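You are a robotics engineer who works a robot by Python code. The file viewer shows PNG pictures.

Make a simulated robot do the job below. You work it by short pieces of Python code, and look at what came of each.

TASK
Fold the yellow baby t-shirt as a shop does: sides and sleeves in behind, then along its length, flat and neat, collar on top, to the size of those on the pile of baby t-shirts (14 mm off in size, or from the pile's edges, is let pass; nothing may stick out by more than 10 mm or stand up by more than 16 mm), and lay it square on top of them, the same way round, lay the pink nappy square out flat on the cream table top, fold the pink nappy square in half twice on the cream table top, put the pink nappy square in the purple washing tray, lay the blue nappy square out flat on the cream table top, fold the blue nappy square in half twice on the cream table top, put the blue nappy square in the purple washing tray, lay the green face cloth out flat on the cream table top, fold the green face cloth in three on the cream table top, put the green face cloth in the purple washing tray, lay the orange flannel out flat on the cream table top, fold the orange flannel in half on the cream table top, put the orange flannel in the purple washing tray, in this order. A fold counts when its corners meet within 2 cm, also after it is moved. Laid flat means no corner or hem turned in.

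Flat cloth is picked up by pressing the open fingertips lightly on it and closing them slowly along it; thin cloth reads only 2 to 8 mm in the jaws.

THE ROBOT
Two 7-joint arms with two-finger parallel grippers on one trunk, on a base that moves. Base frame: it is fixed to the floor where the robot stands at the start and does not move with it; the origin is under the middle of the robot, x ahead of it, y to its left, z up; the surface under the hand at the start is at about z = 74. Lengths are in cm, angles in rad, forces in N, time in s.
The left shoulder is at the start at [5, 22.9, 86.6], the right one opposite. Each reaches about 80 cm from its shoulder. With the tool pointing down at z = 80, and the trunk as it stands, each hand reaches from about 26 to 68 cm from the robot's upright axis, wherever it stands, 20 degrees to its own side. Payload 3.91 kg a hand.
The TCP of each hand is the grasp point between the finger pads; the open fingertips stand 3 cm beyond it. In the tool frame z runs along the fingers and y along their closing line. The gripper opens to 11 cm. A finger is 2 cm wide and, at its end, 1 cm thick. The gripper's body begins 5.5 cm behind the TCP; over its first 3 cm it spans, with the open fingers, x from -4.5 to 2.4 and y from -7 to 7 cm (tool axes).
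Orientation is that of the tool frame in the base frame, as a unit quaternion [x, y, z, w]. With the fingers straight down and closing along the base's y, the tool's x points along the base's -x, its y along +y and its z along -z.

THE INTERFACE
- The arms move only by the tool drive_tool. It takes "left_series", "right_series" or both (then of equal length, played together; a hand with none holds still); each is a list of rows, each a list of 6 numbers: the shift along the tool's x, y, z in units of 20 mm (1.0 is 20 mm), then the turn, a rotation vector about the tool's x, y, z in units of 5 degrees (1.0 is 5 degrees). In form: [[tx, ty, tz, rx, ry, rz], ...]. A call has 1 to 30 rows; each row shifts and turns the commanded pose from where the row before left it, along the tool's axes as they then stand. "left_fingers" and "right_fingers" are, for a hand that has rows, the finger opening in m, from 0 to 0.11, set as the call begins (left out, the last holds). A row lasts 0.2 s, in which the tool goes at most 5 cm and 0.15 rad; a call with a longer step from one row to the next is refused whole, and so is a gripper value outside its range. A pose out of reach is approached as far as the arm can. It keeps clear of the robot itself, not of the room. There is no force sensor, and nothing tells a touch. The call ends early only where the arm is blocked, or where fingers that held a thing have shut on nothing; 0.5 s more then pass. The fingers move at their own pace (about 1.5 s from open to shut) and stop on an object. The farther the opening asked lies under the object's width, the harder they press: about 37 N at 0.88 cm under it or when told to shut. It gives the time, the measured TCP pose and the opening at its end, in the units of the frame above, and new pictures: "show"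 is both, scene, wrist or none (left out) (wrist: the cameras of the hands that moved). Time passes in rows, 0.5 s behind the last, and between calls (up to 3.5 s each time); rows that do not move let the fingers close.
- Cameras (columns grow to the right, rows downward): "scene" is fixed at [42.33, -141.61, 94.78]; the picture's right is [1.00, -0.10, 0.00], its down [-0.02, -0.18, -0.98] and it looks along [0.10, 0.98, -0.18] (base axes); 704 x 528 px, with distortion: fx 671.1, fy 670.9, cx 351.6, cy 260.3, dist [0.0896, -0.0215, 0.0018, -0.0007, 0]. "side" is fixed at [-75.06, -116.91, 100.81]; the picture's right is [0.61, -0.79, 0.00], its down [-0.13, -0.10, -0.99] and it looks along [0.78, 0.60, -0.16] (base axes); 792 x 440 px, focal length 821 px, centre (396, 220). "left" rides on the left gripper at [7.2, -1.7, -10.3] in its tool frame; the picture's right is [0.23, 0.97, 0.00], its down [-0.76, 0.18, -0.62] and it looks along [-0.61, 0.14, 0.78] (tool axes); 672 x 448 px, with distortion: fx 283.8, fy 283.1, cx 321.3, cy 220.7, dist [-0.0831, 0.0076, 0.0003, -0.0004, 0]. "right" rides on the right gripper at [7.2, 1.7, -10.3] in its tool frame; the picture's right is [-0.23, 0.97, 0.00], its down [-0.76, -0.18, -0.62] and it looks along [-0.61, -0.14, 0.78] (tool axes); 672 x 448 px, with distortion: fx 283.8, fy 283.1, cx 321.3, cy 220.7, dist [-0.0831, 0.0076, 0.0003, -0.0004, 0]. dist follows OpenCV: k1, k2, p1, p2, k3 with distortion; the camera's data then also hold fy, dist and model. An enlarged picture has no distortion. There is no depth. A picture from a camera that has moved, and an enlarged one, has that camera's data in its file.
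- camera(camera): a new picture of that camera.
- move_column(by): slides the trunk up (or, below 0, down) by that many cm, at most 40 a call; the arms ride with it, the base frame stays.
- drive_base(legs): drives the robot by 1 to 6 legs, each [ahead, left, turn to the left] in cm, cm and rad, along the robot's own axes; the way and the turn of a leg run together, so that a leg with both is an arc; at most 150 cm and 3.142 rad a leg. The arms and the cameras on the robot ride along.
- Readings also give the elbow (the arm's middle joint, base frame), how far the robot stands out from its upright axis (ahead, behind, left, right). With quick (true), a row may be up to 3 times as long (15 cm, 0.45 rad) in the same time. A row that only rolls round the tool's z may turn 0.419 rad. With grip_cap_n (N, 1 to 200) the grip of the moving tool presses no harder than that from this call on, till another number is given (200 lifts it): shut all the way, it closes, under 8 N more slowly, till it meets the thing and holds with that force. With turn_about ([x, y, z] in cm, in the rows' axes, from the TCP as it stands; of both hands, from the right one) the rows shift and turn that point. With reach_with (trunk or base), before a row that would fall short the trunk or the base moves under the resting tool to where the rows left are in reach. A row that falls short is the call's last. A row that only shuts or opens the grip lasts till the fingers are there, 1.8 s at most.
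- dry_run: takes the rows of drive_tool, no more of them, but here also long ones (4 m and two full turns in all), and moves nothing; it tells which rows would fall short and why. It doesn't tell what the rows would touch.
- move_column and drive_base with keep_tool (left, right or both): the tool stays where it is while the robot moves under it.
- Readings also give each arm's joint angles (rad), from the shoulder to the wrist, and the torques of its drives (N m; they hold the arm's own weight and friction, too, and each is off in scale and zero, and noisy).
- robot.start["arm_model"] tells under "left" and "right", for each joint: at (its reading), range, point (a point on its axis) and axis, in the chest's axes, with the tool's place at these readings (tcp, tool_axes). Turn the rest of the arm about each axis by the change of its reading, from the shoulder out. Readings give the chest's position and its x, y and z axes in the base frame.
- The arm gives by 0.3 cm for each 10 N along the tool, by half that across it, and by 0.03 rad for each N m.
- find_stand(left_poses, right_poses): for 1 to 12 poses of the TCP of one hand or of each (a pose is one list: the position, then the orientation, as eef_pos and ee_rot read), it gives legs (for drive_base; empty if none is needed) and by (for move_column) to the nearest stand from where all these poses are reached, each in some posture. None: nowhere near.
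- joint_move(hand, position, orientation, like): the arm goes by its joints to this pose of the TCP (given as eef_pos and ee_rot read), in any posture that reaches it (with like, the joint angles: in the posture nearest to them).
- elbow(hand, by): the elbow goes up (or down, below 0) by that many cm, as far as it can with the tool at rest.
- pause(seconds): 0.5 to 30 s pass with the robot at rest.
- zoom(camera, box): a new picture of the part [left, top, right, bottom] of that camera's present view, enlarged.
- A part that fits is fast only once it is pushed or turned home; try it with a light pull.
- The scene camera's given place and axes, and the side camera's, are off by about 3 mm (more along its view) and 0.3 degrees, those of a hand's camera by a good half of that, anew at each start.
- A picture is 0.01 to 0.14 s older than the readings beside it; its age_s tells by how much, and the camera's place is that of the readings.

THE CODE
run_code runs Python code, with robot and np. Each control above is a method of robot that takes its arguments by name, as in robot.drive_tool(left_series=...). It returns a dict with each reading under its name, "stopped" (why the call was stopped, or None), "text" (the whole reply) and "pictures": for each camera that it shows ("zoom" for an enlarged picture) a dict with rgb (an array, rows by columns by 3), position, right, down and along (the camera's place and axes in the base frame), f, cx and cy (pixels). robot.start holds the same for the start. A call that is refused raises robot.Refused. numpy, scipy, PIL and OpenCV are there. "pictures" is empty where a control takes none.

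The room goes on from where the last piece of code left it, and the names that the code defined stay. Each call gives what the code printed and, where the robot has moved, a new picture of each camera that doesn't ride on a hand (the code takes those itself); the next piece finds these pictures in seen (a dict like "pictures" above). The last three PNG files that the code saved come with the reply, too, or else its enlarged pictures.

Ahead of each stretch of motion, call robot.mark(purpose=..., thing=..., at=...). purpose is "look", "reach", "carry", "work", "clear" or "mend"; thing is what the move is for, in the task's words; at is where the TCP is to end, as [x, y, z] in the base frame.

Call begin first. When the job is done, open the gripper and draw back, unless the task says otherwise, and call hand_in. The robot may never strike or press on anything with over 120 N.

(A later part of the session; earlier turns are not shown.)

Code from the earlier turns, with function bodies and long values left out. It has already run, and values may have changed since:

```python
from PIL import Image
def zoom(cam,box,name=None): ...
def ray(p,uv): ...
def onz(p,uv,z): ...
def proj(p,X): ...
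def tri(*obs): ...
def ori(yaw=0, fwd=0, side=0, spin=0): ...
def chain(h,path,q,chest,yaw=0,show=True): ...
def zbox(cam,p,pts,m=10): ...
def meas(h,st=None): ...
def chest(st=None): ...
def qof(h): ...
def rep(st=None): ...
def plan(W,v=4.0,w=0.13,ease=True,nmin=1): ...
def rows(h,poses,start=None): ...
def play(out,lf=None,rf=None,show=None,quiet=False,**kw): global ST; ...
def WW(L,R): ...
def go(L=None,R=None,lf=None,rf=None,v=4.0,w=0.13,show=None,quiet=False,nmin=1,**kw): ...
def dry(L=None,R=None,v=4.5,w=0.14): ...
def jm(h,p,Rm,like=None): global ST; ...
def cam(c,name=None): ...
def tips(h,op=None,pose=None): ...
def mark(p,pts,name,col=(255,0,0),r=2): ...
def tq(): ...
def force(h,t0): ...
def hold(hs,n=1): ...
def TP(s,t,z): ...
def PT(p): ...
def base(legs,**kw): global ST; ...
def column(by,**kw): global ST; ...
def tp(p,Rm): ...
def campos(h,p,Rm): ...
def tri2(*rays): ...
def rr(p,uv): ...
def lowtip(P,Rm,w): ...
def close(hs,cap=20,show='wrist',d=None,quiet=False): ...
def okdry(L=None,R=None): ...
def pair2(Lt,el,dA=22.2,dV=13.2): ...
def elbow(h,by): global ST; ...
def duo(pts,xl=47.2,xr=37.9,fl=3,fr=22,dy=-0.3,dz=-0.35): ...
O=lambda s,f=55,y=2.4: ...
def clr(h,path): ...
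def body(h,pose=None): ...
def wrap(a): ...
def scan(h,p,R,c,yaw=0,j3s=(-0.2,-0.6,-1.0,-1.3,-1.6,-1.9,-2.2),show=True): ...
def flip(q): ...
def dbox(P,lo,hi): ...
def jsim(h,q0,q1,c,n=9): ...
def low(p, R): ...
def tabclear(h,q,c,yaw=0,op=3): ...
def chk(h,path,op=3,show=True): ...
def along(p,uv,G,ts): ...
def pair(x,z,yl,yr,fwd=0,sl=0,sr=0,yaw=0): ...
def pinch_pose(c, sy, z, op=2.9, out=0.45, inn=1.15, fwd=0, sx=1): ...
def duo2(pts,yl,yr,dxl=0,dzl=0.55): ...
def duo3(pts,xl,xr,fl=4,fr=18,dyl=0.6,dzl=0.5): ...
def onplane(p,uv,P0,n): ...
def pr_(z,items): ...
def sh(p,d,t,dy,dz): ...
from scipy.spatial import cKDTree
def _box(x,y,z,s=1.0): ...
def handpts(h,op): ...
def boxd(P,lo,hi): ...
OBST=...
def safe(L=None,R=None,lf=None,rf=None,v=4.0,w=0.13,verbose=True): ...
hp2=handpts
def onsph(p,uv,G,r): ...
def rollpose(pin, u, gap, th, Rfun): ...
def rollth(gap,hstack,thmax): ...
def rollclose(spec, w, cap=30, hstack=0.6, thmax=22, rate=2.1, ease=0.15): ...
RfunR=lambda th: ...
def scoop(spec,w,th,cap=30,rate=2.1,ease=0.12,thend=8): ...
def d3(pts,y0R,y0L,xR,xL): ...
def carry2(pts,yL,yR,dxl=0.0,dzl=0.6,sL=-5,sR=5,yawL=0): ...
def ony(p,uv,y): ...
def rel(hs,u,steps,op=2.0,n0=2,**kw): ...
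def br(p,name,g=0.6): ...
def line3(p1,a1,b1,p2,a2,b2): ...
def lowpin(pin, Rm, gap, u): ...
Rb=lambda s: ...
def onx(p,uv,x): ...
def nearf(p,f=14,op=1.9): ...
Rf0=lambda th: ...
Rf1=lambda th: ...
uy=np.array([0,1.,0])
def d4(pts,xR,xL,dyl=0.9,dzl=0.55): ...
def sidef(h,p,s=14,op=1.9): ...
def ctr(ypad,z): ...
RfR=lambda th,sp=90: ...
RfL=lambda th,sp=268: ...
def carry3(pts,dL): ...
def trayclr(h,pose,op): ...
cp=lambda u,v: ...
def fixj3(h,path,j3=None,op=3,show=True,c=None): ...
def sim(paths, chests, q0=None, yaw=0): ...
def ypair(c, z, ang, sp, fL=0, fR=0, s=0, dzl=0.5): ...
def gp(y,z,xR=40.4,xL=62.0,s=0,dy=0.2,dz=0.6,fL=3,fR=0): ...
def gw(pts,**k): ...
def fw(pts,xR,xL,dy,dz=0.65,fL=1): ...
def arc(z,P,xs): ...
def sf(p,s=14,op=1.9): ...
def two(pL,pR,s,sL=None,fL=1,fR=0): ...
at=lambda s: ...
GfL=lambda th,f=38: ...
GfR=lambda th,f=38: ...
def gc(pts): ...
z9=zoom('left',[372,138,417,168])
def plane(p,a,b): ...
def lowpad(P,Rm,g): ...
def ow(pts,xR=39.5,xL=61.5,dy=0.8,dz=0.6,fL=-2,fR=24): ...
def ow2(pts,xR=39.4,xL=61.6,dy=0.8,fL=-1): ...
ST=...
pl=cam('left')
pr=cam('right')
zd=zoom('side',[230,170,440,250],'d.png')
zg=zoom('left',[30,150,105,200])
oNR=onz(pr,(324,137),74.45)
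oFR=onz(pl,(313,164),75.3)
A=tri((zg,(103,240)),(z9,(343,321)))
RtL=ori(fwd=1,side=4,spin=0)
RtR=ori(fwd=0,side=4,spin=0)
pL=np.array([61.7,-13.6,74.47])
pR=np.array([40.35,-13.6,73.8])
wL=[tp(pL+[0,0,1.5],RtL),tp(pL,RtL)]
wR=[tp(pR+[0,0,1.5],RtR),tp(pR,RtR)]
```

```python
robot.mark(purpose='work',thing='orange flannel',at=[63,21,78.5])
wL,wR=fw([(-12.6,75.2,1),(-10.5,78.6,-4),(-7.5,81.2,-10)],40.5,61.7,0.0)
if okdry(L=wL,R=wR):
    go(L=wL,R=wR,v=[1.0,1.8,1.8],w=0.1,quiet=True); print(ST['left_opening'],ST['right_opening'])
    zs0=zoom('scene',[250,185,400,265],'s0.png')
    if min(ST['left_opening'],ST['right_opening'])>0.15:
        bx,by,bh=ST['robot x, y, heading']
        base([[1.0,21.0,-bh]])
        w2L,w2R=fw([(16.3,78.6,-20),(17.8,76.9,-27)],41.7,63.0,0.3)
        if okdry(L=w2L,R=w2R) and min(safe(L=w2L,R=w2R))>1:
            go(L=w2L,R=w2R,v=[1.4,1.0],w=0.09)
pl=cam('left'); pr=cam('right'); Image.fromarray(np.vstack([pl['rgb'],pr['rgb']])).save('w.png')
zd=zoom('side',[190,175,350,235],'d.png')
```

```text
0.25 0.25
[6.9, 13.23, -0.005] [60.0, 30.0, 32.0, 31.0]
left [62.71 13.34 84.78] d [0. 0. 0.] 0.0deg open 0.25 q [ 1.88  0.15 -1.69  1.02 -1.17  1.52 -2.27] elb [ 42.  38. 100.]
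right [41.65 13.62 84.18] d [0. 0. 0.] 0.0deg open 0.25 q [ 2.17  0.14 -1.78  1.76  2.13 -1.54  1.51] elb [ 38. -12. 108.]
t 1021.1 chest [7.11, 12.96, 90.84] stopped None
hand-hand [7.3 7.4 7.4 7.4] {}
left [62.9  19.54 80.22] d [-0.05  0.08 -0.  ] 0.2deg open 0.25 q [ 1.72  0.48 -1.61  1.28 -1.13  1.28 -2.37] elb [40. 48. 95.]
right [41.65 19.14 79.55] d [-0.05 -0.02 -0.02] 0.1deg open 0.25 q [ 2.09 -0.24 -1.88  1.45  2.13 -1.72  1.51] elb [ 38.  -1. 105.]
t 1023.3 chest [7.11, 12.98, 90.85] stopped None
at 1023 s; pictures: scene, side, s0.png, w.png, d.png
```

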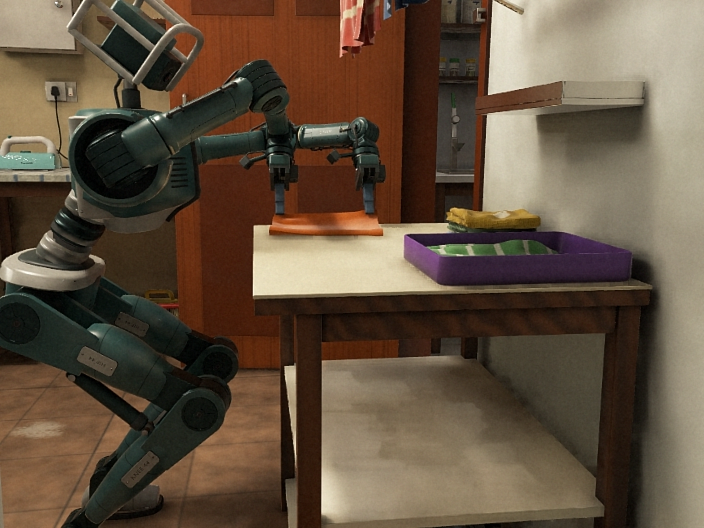

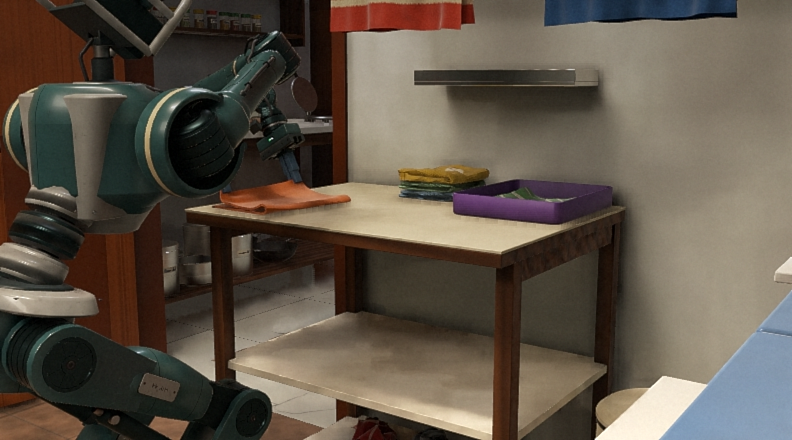

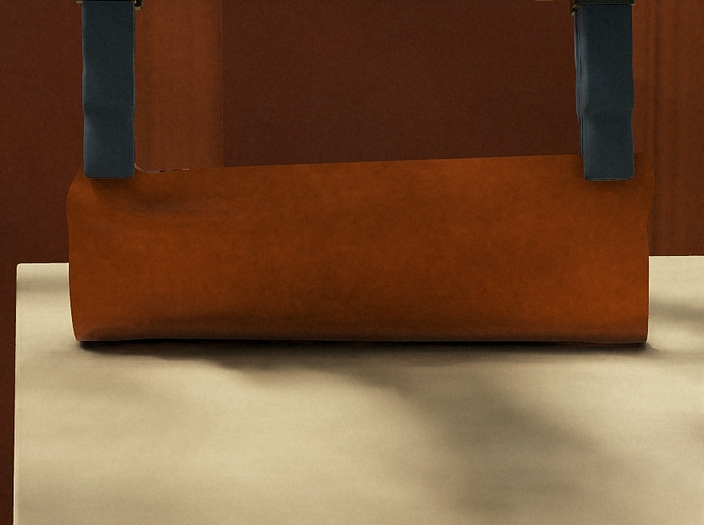

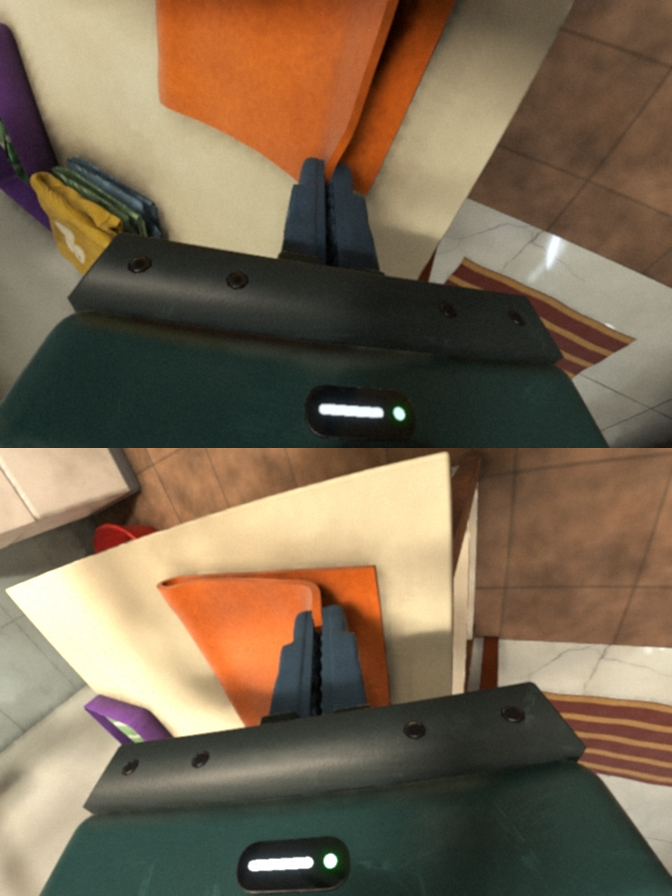

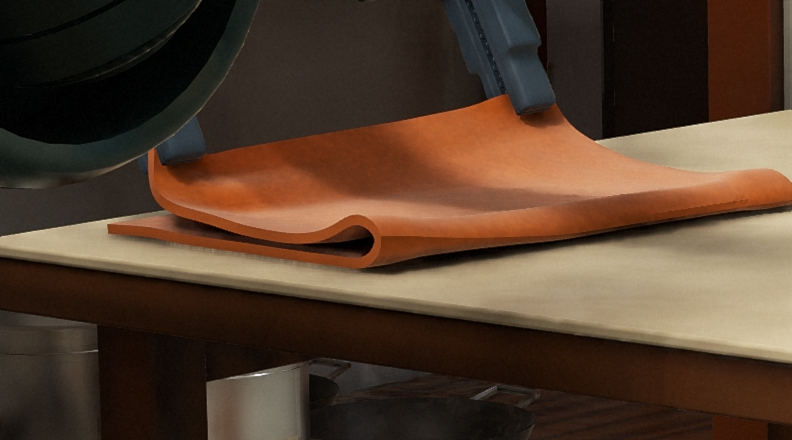

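```python
zl=zoom('left',[270,110,420,230],'l.png'); zr=zoom('right',[270,100,420,200],'r.png')
bNL=onz(pr,(375,119),74.2); bFL=onz(pl,(368,193),75.0); print('bottom corners',bNL.round(2),bFL.round(2),onz(pl,(455,0),75.0).round(2))
print('crease',onz(pr,(158,137),74.8).round(2),onz(pl,(160,101),75.6).round(2),onz(pl,(157,0),75.6).round(2))
top=[(152,150),(153,180),(165,203),(200,220),(250,234),(295,238),(325,231),(345,220),(362,218),(376,230),(377,245)]
bot=[(377,245),(373,257),(360,263),(300,255),(200,240),(108,229)]
X,l=arc(zd,top,np.linspace(40.0,39.4,len(top))); print(X[[0,2,5,-1]],l)
X,l=arc(zd,bot,np.linspace(39.4,39.9,len(bot))); print(X[[0,2,-1]],l)
```

```text
bottom corners [39.87 20.   74.2 ] [64.27 20.51 75.  ] [54.12 20.94 75.  ]
crease [40.08  0.96 74.8 ] [64.22  3.37 75.6 ] [57.53  3.83 75.6 ]
[[40.   17.92 78.39]
 [39.88 17.06 76.18]
 [39.7   8.79 75.44]
 [39.4   3.58 75.67]] 16.881061729798986
[[39.4   3.58 75.67]
 [39.6   4.82 74.78]
 [39.9  20.87 74.71]] 17.662718875300527
at 1023 s; pictures: l.png, r.png
```

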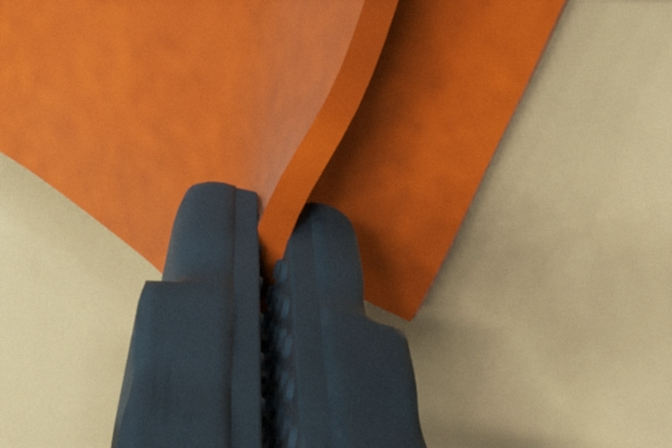

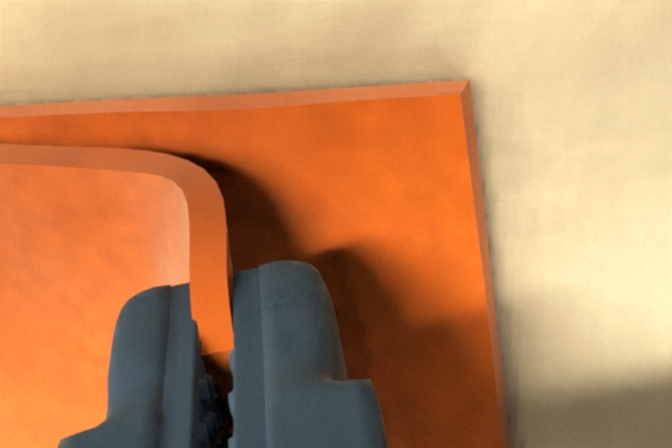

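```python
fL_=np.array([62.7,18.8,76.15]); fR_=np.array([41.6,18.3,75.45])
P=[two(fL_,fR_,-35)]; Q=[two(fL_+d,fR_+d,s) for d,s in [((0,0.45,0.45),-35),((0,1.6,0.85),-32),((0,2.0,3.2),-22)]]
wL,wR=[p[0] for p in P],[p[1] for p in P]; w2L,w2R=[p[0] for p in Q],[p[1] for p in Q]
clr('right',wR+w2R)
if okdry(L=wL+w2L,R=wR+w2R):
    go(L=wL,R=wR,v=0.6,w=0.06,quiet=True)
    z0=zoom('side',[190,175,350,235]); br(z0,'d0.png',0.8)
    robot.mark(purpose='clear',thing='orange flannel',at=list(w2L[-1][0]))
    go(L=w2L,R=w2R,lf=1.9,rf=1.9,v=[0.3,0.7,1.6],w=0.08,grip_cap_n=200)
    ST=robot.pause(seconds=0.8)
pl=cam('left'); pr=cam('right'); zr=zoom('right',[250,70,430,190]); zl=zoom('left',[240,80,420,200])
Image.fromarray(np.vstack([zl['rgb'],zr['rgb']])).save('w.png')
zd=zoom('side',[190,175,360,235],'d.png')
```

```text
[ 2.01 -0.35 -1.91  1.33  2.08 -1.85  1.51] elb [ 38.   2. 102.] wrist [41.6 30.9 93.5] cam [34.4 27.3 85.4]
[ 2.01 -0.36 -1.9   1.31  2.08 -1.86  1.5 ] elb [ 38.   3. 102.] wrist [41.6 31.3 93.9] cam [34.4 27.8 85.8]
[ 2.01 -0.36 -1.87  1.29  2.08 -1.84  1.5 ] elb [ 38.   3. 102.] wrist [41.6 31.5 95. ] cam [34.4 28.4 86.7]
[ 2.09 -0.24 -1.82  1.4   2.13 -1.71  1.5 ] elb [ 38.  -1. 105.] wrist [41.6 28.5 99. ] cam [34.4 26.9 90.3]
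left [62.61 21.97 82.12] d [-0.04  0.05 -0.01] 0.3deg open 1.85 q [ 1.79  0.5  -1.65  1.28 -1.14  1.37 -2.37] elb [40. 49. 97.]
right [41.5  21.36 81.44] d [-0.1  -0.06  0.01] 0.4deg open 1.85 q [ 2.11 -0.24 -1.83  1.41  2.14 -1.69  1.5 ] elb [ 38.  -1. 106.]
t 1027.6 chest [7.1, 12.99, 90.78] stopped None
at 1028 s; pictures: scene, side, d0.png, w.png, d.png
```

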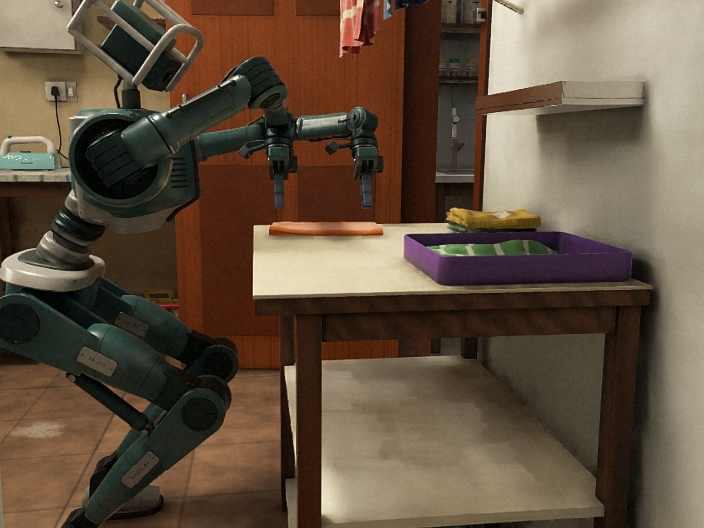

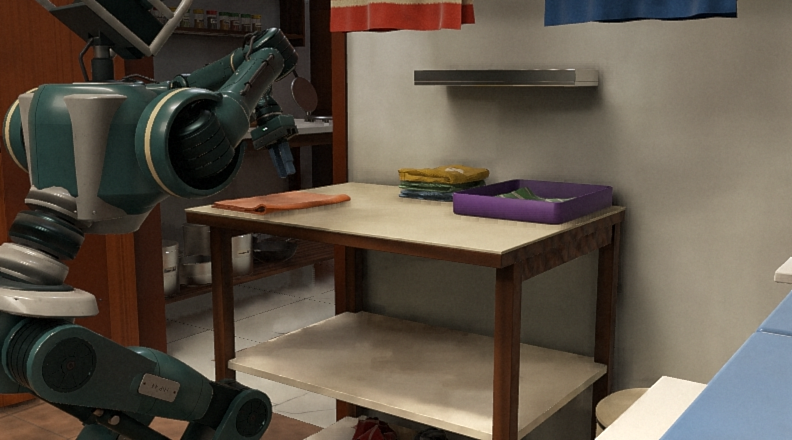

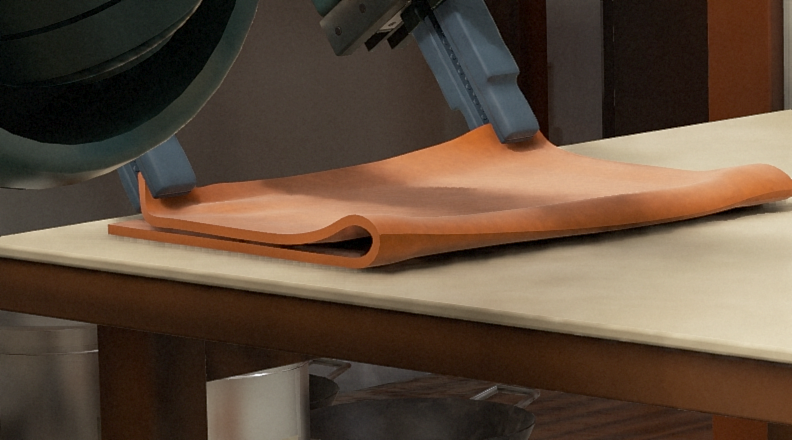

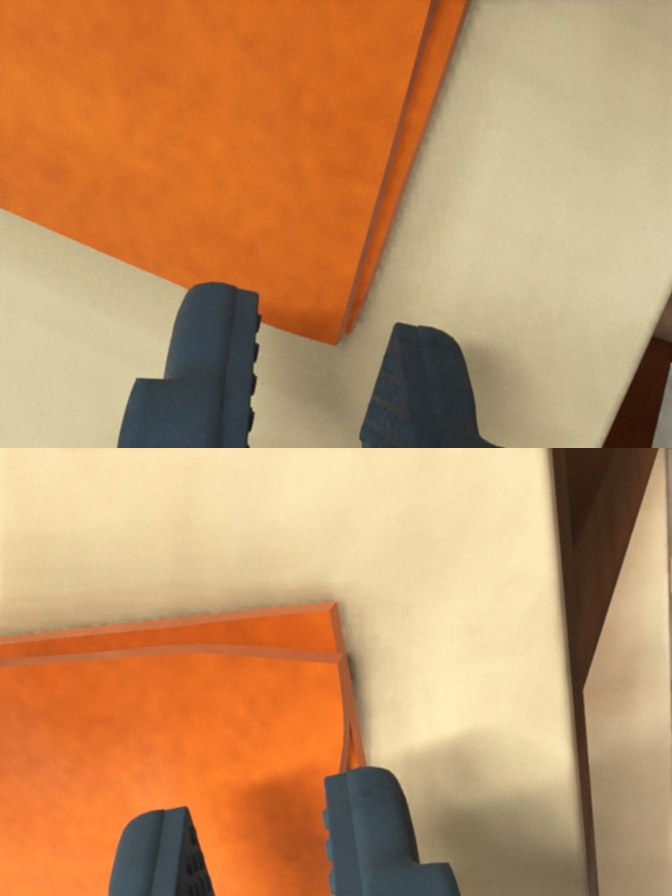

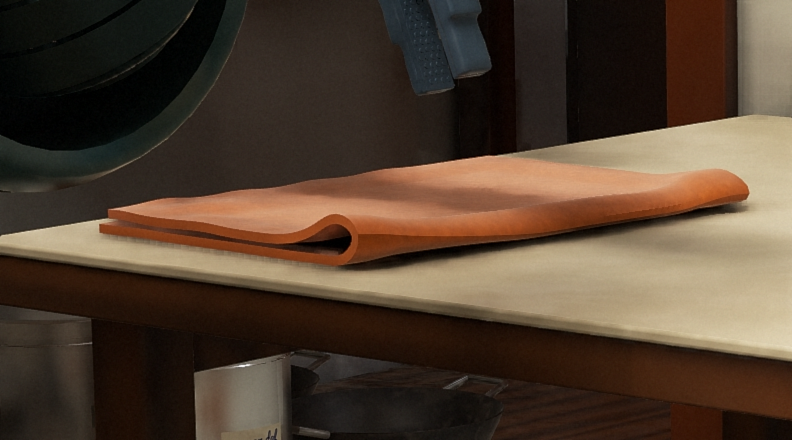

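```python
print('near top',onz(zr,(343,210),74.85).round(2),'bottom',onz(zr,(334,157),74.2).round(2),'far top',onz(zl,(336,344),75.6).round(2),'hem at 57',onz(zl,(425,15),75.6).round(2),onz(zl,(462,15),75.0).round(2))
for f_,s_,xF,z_ in [(44,56,83.8,92.8),(44,62,83.8,92.8),(44,50,83.8,92.8),(46,58,83.8,92.8),(44,58,83.2,92.8),(44,58,83.8,90.5)]:
    wl=tp((xF,-41,z_+0.6),GfL(s_,f_)); wr=tp((xF-14.8,-42,z_),GfR(s_,f_))
    PL=hp2('left',0.6)@wl[1].T+wl[0]; PR=hp2('right',0.6)@wr[1].T+wr[0]
    print(f_,s_,xF,z_,{k:(round(float(dbox(PL,*b)),1),round(float(dbox(PR,*b)),1)) for k,b in OBST.items() if k!='pile'},'hh %.1f'%cKDTree(PL).query(PR)[0].min())
q0={'left':np.array([1.85,0.5,-1.69,1.58,-1.76,0.53,1.67]),'right':np.array([2.37,-0.14,-2.05,1.66,1.57,-1.81,1.13])}
pts=[(56,-38,93,56,44),(69,-42,92.8,58,44),(69,-35.5,84.5,42,44),(69,-30.8,79.3,27,42)]
sim({'left':[tp((x+14.8,y+1,z+.6),GfL(s,f)) for x,y,z,s,f in pts],'right':[tp((x,y,z),GfR(s,f)) for x,y,z,s,f in pts]},[(8.9,-33,90.8)]*4,q0)
print(trayclr('left',tp((83.8,-29.8,79.9),GfL(27,42)),0.6),trayclr('right',tp((69,-30.8,79.3),GfR(27,42)),0.6))
```

```text
near top [40.43 20.32 74.85] bottom [39.77 20.07 74.2 ] far top [64.4  20.44 75.6 ] hem at 57 [58.61 20.36 75.6 ] [58.57 20.79 75.  ]
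44 56 83.8 92.8 {'washing1': (6.3, 3.7), 'washing2': (17.1, 12.7), 'shelf': (0.4, 13.9)} hh 2.3
44 62 83.8 92.8 {'washing1': (7.2, 5.3), 'washing2': (18.0, 13.3), 'shelf': (0.4, 13.9)} hh 2.3
44 50 83.8 92.8 {'washing1': (5.4, 2.3), 'washing2': (16.2, 12.1), 'shelf': (0.4, 13.9)} hh 2.3
46 58 83.8 92.8 {'washing1': (6.4, 4.7), 'washing2': (17.1, 12.9), 'shelf': (0.9, 13.9)} hh 1.9
44 58 83.2 92.8 {'washing1': (6.1, 4.4), 'washing2': (17.1, 12.9), 'shelf': (1.0, 14.5)} hh 2.3
44 58 83.8 90.5 {'washing1': (8.3, 6.5), 'washing2': (18.6, 14.8), 'shelf': (0.8, 15.0)} hh 2.3
left
  tip [ 70.8 -37.   93.6] [ 1.87  0.48 -1.61  1.6  -1.97  0.65  1.87] err 0.00 0.0 elb [41.  2. 99.] wr [ 56. -24. 102.] reach 45
  tip [ 83.8 -41.   93.4] [ 1.7   0.05 -1.38  0.73 -1.58  0.62  1.11] err 0.00 0.0 elb [ 45. -11.  95.] wr [ 69. -28. 102.] reach 58
  tip [ 83.8 -34.5  85.1] [ 1.66  0.2  -1.51  0.9  -1.69  0.68  1.08] err 0.00 0.0 elb [45. -6. 94.] wr [ 69. -24.  97.] reach 57
  tip [ 83.8 -29.8  79.9] [ 1.64  0.22 -1.58  0.9  -1.74  0.8   0.95] err 0.00 0.0 elb [44. -5. 93.] wr [ 69. -22.  94.] reach 57
right
  tip [ 56. -38.  93.] [ 2.52 -0.11 -2.07  1.74  1.58 -1.72  1.09] err 0.00 0.0 elb [ 33. -51. 115.] wr [ 41. -25. 102.] reach 42
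  tip [ 69.  -42.   92.8] [ 2.23 -0.02 -2.11  1.39  1.23 -1.66  0.79] err 0.00 0.0 elb [ 39. -54. 109.] wr [ 54. -29. 101.] reach 49
  tip [ 69.  -35.5  84.5] [ 2.02 -0.08 -1.99  1.31  1.18 -1.62  1.02] err 0.00 0.0 elb [ 42. -52. 103.] wr [ 54. -25.  96.] reach 51
  tip [ 69.  -30.8  79.3] [ 1.86 -0.1  -1.86  1.24  1.12 -1.55  1.17] err 0.00 0.0 elb [ 43. -51.  99.] wr [ 54. -23.  94.] reach 52
[9.3, 15.6, 2.8, 7.1, 78.7] [2.2, 14.6, 2.7, 21.8, 78.1]
at 1028 s; pictures: none, as the robot has not moved
```

```python
OfL=lambda th,f=42: GfL(th,f); OfR=lambda th,f=46: GfR(th,f)
pinR=np.array([42.0,17.35,74.1]); pinL=np.array([56.25,17.85,74.78])
robot.mark(purpose='reach',thing='orange flannel',at=list(lowpin(pinL,OfL(2),4,uy)[0]))
bx,by,bh=ST['robot x, y, heading']
base([[-5.8-bx,18.3-by,-bh]])
wL=[tp((53.5,23,80.3),ori(spin=90,fwd=21,side=-12)),lowpin(pinL+[0,0,3.3],OfL(2),4,uy)]
wR=[tp((34.5,21,79.3),ori(spin=0,fwd=27,side=-12)),lowpin(pinR+[0,0,3.3],OfR(2),4,uy)]
clr('left',wL); clr('right',wR); s=safe(L=wL,R=wR,lf=4,rf=4,v=3.0,w=0.145); print(s)
if okdry(L=wL,R=wR) and min(s)>1.2:
    go(L=wL,R=wR,lf=4,rf=4,v=3.0,w=0.145)
    pl=cam('left'); pr=cam('right'); Image.fromarray(np.vstack([pl['rgb'],pr['rgb']])).save('w.png'); zs=zoom('scene',[230,170,400,250],'s.png')
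```

```text
[-5.18, 18.19, 0.001] [60.0, 30.0, 42.0, 30.0]
left [50.05 27.35 82.14] d [0. 0. 0.] 0.0deg open 1.85 q [ 1.79  0.5  -1.65  1.28 -1.14  1.37 -2.37] elb [27. 54. 97.]
right [28.96 26.63 81.46] d [0. 0. 0.] 0.0deg open 1.85 q [ 2.11 -0.25 -1.83  1.41  2.14 -1.7   1.5 ] elb [ 25.   5. 106.]
t 1029.9 chest [-5.43, 18.07, 90.81] stopped None
[ 1.86  0.4  -1.69  1.41 -1.52  1.24 -0.51] elb [28. 51. 99.] wrist [ 45.6  27.3 100.4] cam [50.3 18.7 94.5]
[ 1.77  0.28 -1.71  1.49 -2.08  1.25  1.35] elb [29. 48. 97.] wrist [42.3 20.4 95. ] cam [53.4 22.1 93.3]
[ 2.2   0.01 -1.84  1.86  1.68 -1.46  1.71] elb [ 25.  -3. 109.] wrist [24.5 25.1 98.5] cam [22.  24.4 87.3]
[ 2.02  0.18 -1.89  1.98  1.1  -1.4   1.88] elb [ 28.  -8. 104.] wrist [26.9 19.9 93.3] cam [28.1 21.2 82. ]
hand-hand [7.4 7.5 7.8 8.1 8.6 9.1 8.9 8.7 8.5 8.5 8.7 8.5 7.4 6.3 5.4 4.6 3.9 3.4
 3.2 3.  3.  2.9 2.6] {}
(np.float64(2.565368887002401), np.float64(21.402893682635334))
left [54.91 19.99 80.91] d [-0.08  0.04  0.  ] 0.3deg open 3.95 q [ 2.03  0.2  -2.06  1.49 -1.83  1.    1.46] elb [ 28.  45. 104.]
right [40.48 19.45 80.05] d [-0.06  0.   -0.08] 0.4deg open 3.95 q [ 2.25  0.07 -2.09  1.97  1.24 -1.17  1.98] elb [ 24.  -5. 109.]
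t 1034.9 chest [-5.48, 18.05, 90.71] stopped None
at 1035 s; pictures: scene, side, w.png, s.png
```

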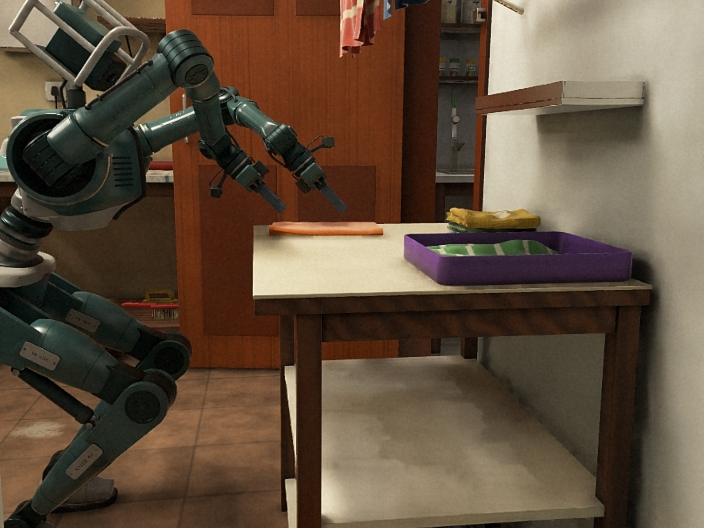

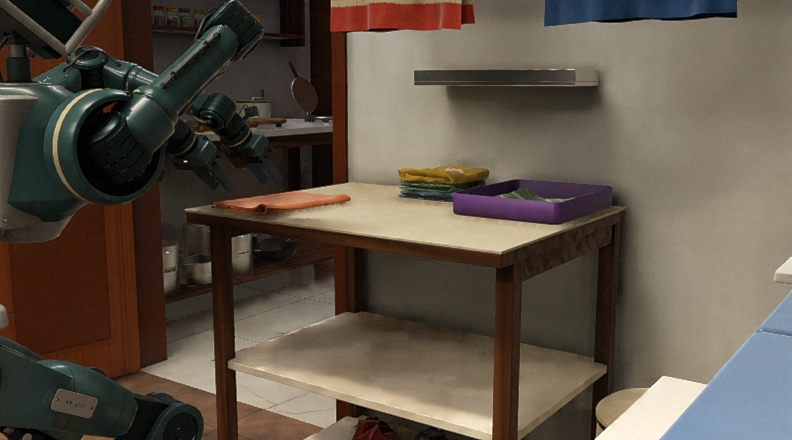

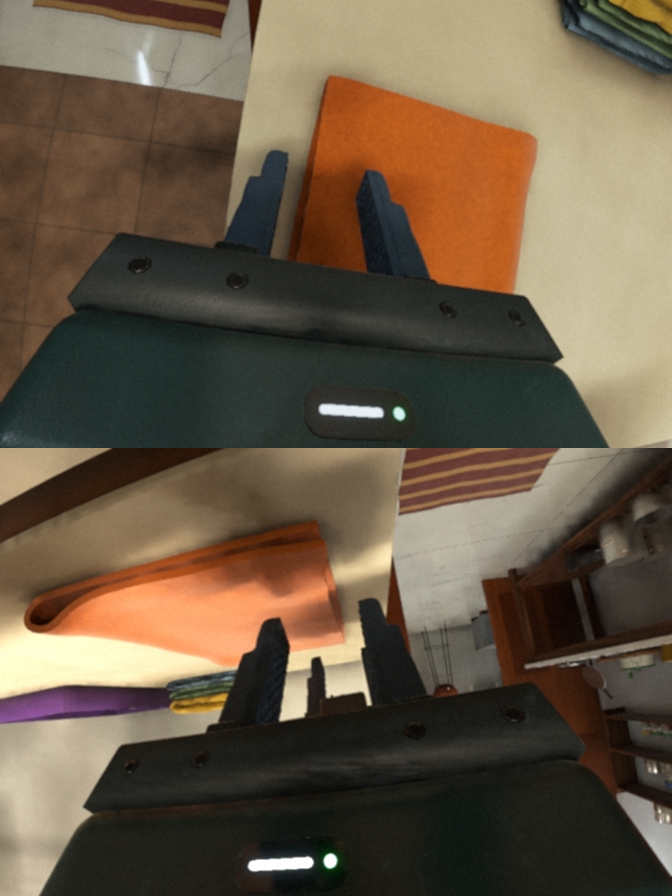

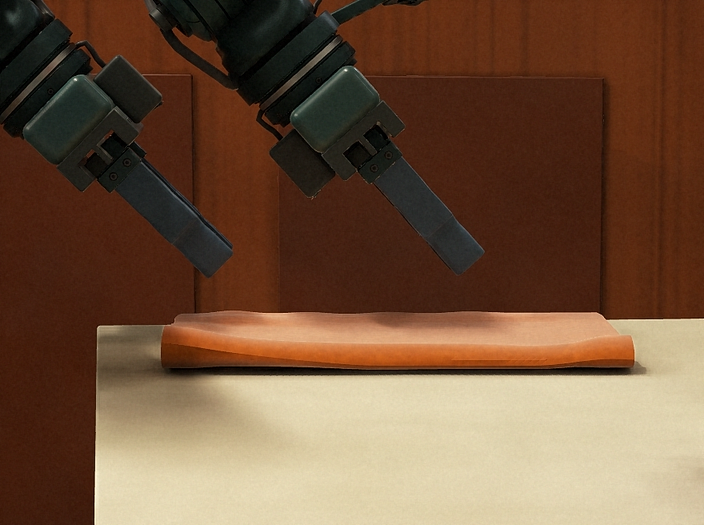

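```python
print('L hem',onz(pl,(306,165),75.0).round(2),onz(pl,(311,165),75.5).round(2),'edge',onz(pl,(237,140),74.5).round(2),onz(pl,(226,230),74.5).round(2))
print('R hem',onz(pr,(318,76),74.2).round(2),onz(pr,(326,112),74.2).round(2),'edge',onz(pr,(393,60),73.7).round(2),onz(pr,(390,120),73.7).round(2))
wL=[lowpin(pinL+[0,0,1.4],OfL(2),4,uy),lowpin(pinL,OfL(2),4,uy)]; wR=[lowpin(pinR+[0,0,1.4],OfR(2),4,uy),lowpin(pinR,OfR(2),4,uy)]
if okdry(L=wL,R=wR):
    go(L=wL,R=wR,v=[1.3,0.7])
    zl0=zoom('left',[230,80,450,240]); zr0=zoom('right',[230,80,450,240])
    dR_=np.array([0,4.3,0]); dL_=np.array([0,5.0,0])
    wL=[lowpin(pinL+dL_*0.6,OfL(3),4,uy),lowpin(pinL+dL_,OfL(12),4,uy)]; wR=[lowpin(pinR+dR_*0.6,OfR(3),4,uy),lowpin(pinR+dR_,OfR(12),4,uy)]
    robot.mark(purpose='carry',thing='orange flannel',at=list(wL[-1][0]))
    if okdry(L=wL,R=wR): go(L=wL,R=wR,v=0.9,w=0.08)
    zl=zoom('left',[230,40,450,240]); zr=zoom('right',[230,40,450,240])
    Image.fromarray(np.vstack([np.hstack([zl0['rgb'],zr0['rgb']]),np.hstack([zl['rgb'],zr['rgb']])])).save('w.png')
    zs=zoom('scene',[250,200,390,250],'s.png')
```

```text
L hem [58.18 20.49 75.  ] [58.12 20.22 75.5 ] edge [58.97 25.21 74.5 ] [53.06 24.74 74.5 ]
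R hem [39.79 20.05 74.2 ] [43.3 19.9 74.2] edge [40.47 23.55 73.7 ] [47.12 23.9  73.7 ]
left [54.86 19.98 77.88] d [-0.13  0.03  0.27] 0.4deg open 3.95 q [ 1.98  0.19 -2.09  1.5  -1.91  0.97  1.53] elb [ 28.  45. 102.]
right [40.45 19.51 77.11] d [-0.09  0.06  0.28] 0.4deg open 3.95 q [ 2.18  0.04 -2.13  1.98  1.15 -1.18  2.05] elb [ 26.  -4. 108.]
t 1036.2 chest [-5.54, 18.08, 90.75] stopped None
left [54.84 25.32 77.47] d [-0.15 -0.09  0.27] 0.5deg open 3.98 q [ 1.97  0.42 -2.1   1.64 -1.99  0.8   1.58] elb [ 27.  52. 101.]
right [40.45 24.14 76.72] d [-0.09 -0.05  0.29] 0.5deg open 4.0 q [ 2.16 -0.18 -2.11  1.76  1.3  -1.28  1.9 ] elb [ 25.   2. 107.]
t 1038.1 chest [-5.53, 18.06, 90.83] stopped None
at 1038 s; pictures: scene, side, w.png, s.png
```

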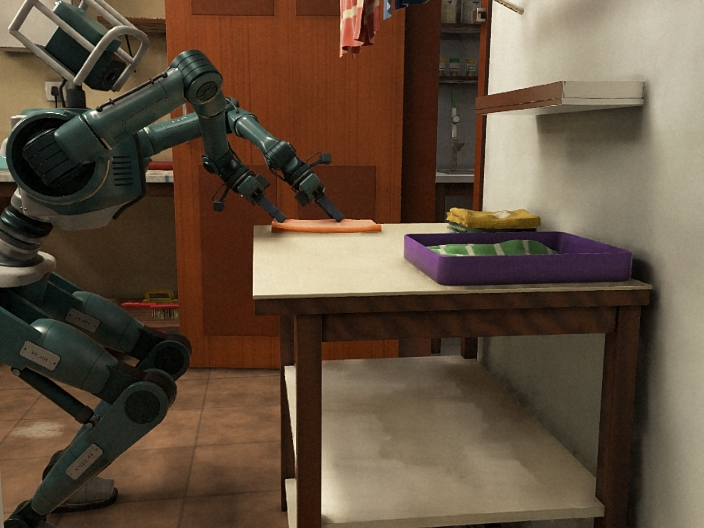

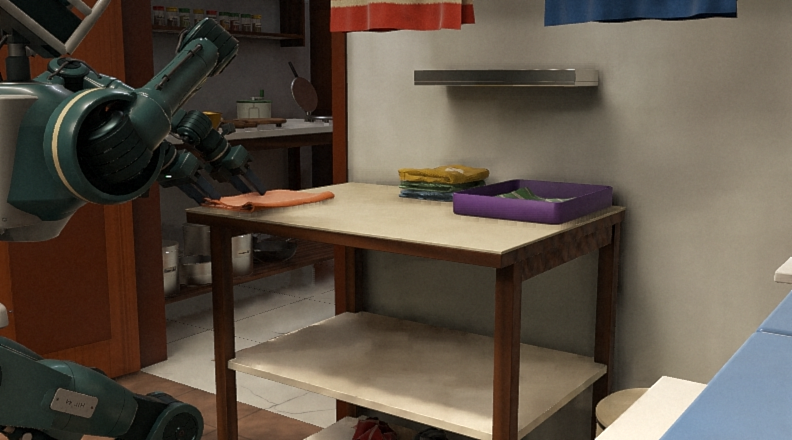

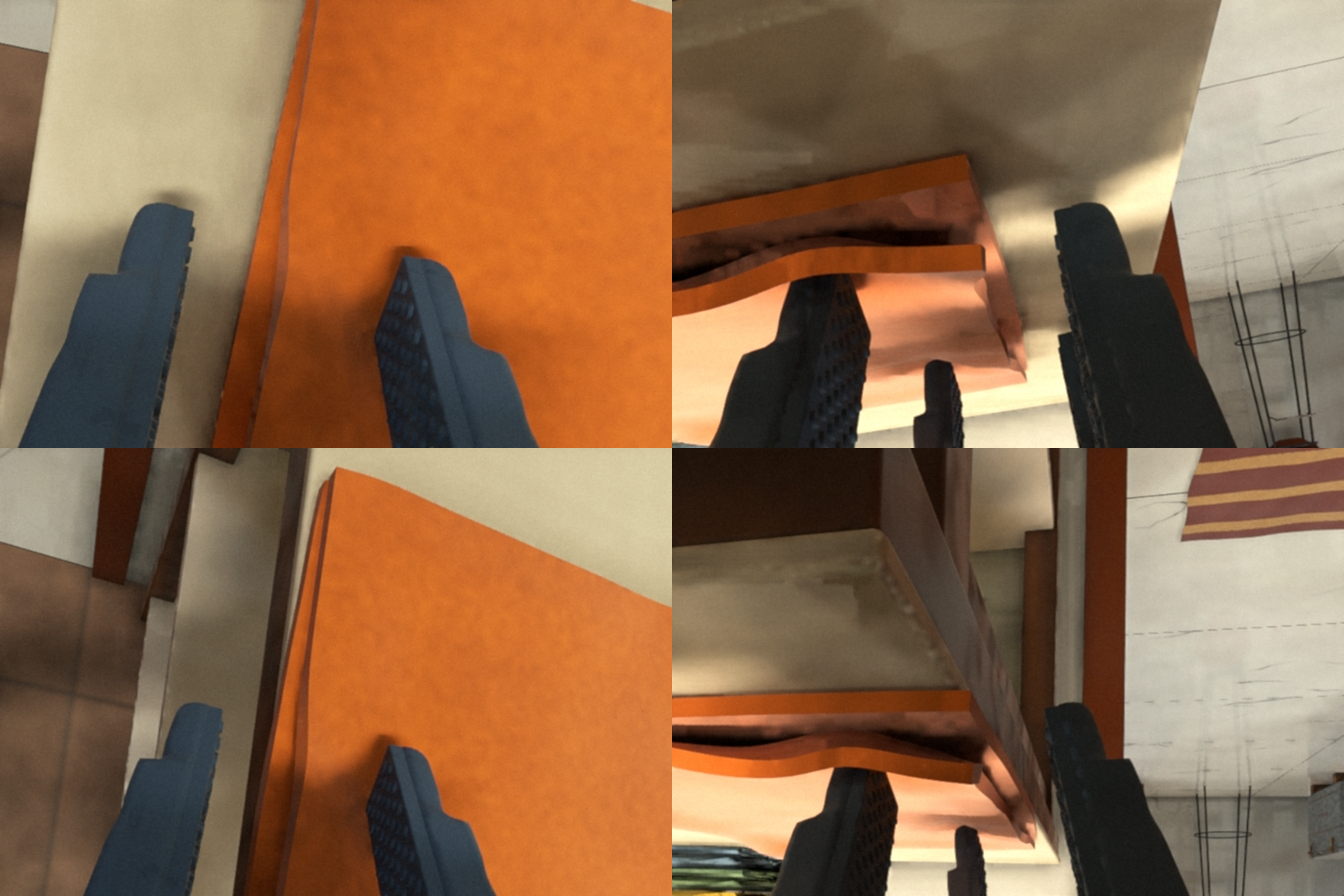

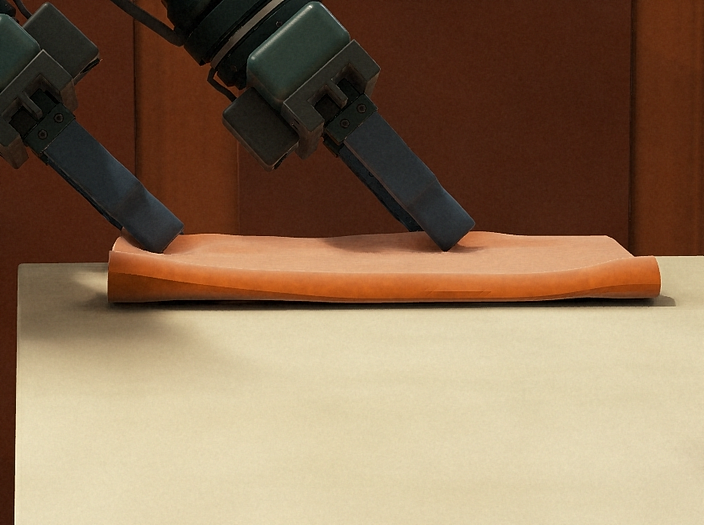

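```python
print('L edge',onz(zl,(308,10),74.5).round(2),onz(zl,(287,190),74.5).round(2),'bottom hem',onz(zl,(262,340),75.0).round(2),'top hem',onz(zl,(303,340),75.5).round(2))
print('R edge',onz(zr,(208,85),73.7).round(2),onz(zr,(280,238),73.7).round(2),'bottom corner',onz(zr,(297,243),73.75).round(2),'top corner',onz(zr,(307,325),74.8).round(2))
print(pinL+dL_,pinR+dR_)
pL2=np.array([56.25,24.5,74.85]); pR2=np.array([42.0,23.2,74.2])
wL=[lowpin(pL2,OfL(31),4,uy)]; wR=[lowpin(pR2,OfR(31),4,uy)]
ths=[37,42,42,41,38,33,29,27,27]
gaps=[max(0.7,4-2.1*(0.2*i+0.12)) for i in range(1,10)]
out={'left':[lowpin(pL2+[0,0,0.25*max(0,1-(g-0.7)/1.5)],OfL(t),g,uy) for g,t in zip(gaps,ths)],'right':[lowpin(pR2+[0,0,0.25*max(0,1-(g-0.7)/1.5)],OfR(t),g,uy) for g,t in zip(gaps,ths)]}
clr('right',[wR[0],out['right'][1]])
print(okdry(L=wL+out['left'],R=wR+out['right']),safe(L=wL+out['left'][:3],R=wR+out['right'][:3]))
```

```text
L edge [64.94 25.61 74.5 ] [60.02 25.3  74.5 ] bottom hem [55.89 25.41 75.  ] top hem [56.04 24.52 75.5 ]
R edge [34.98 23.69 73.7 ] [40.46 23.6  73.7 ] bottom corner [40.65 23.94 73.75] top corner [44.25 23.71 74.8 ]
[56.25 22.85 74.78] [42.   21.65 74.1 ]
[ 1.85 -0.27 -1.94  1.52  1.13 -1.73  1.55] elb [28.  5. 98.] wrist [26.9 33.2 86.9] cam [28.1 28.8 76.4]
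[ 1.81 -0.34 -1.96  1.43  1.11 -1.85  1.4 ] elb [27.  7. 97.] wrist [26.9 35.  85.1] cam [28.1 28.7 75.6]
hand-hand [2.8 2.9 2.9 3.  3.  3. ] {}
True (np.float64(2.797557180843142), np.float64(28.55421123995663))
at 1038 s; pictures: scene, side
```

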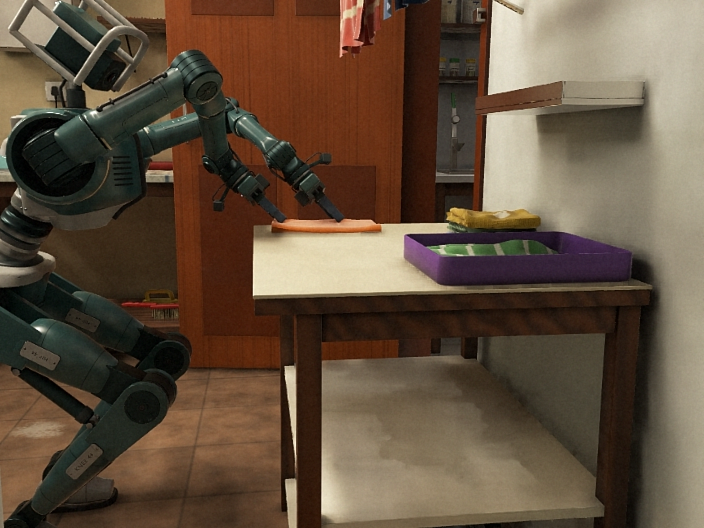

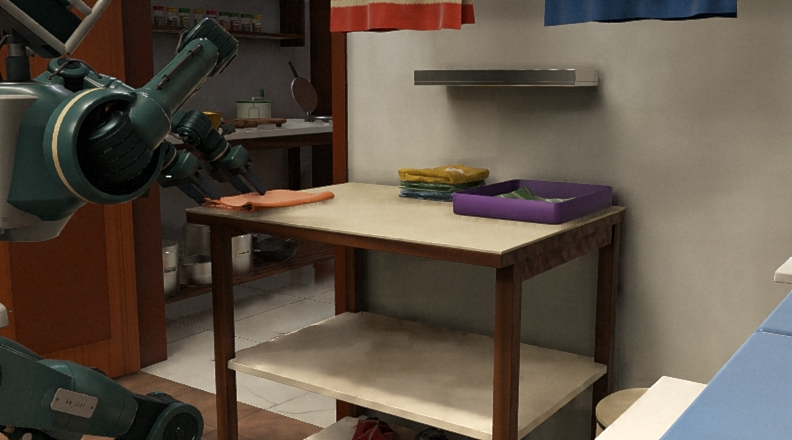

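```python
pL2=np.array([56.25,24.45,74.85]); pR2=np.array([42.0,23.1,74.2])
wL=[lowpin(pL2,OfL(31),4,uy)]; wR=[lowpin(pR2,OfR(31),4,uy)]
out={'left':[lowpin(pL2+[0,0,0.25*max(0,1-(g-0.7)/1.5)],OfL(t),g,uy) for g,t in zip(gaps,ths)],'right':[lowpin(pR2+[0,0,0.25*max(0,1-(g-0.7)/1.5)],OfR(t),g,uy) for g,t in zip(gaps,ths)]}
if okdry(L=wL+out['left'],R=wR+out['right']):
    robot.mark(purpose='reach',thing='orange flannel',at=list(out['left'][-1][0]))
    go(L=wL,R=wR,v=0.8,w=0.085,quiet=True)
    zl0=zoom('left',[230,80,450,240]); zr0=zoom('right',[230,80,450,240])
    play(out,lf=0,rf=0,grip_cap_n=35)
    zl=zoom('left',[230,60,450,220]); zr=zoom('right',[230,80,450,240])
    Image.fromarray(np.vstack([np.hstack([zl0['rgb'],zr0['rgb']]),np.hstack([zl['rgb'],zr['rgb']])])).save('w.png')
    zs=zoom('scene',[250,200,390,250],'s.png')
```

```text
left [54.84 26.14 77.82] d [-0.15  0.06  0.3 ] 0.5deg open 0.48 q [ 1.91  0.56 -2.04  1.69 -2.05  0.62  1.67] elb [25. 56. 99.]
right [40.46 24.72 76.9 ] d [-0.08  0.04  0.11] 0.3deg open 0.45 q [ 1.98 -0.22 -1.98  1.62  1.23 -1.61  1.64] elb [ 27.   4. 102.]
t 1041.6 chest [-5.52, 18.08, 90.88] stopped None
at 1042 s; pictures: scene, side, w.png, s.png
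```

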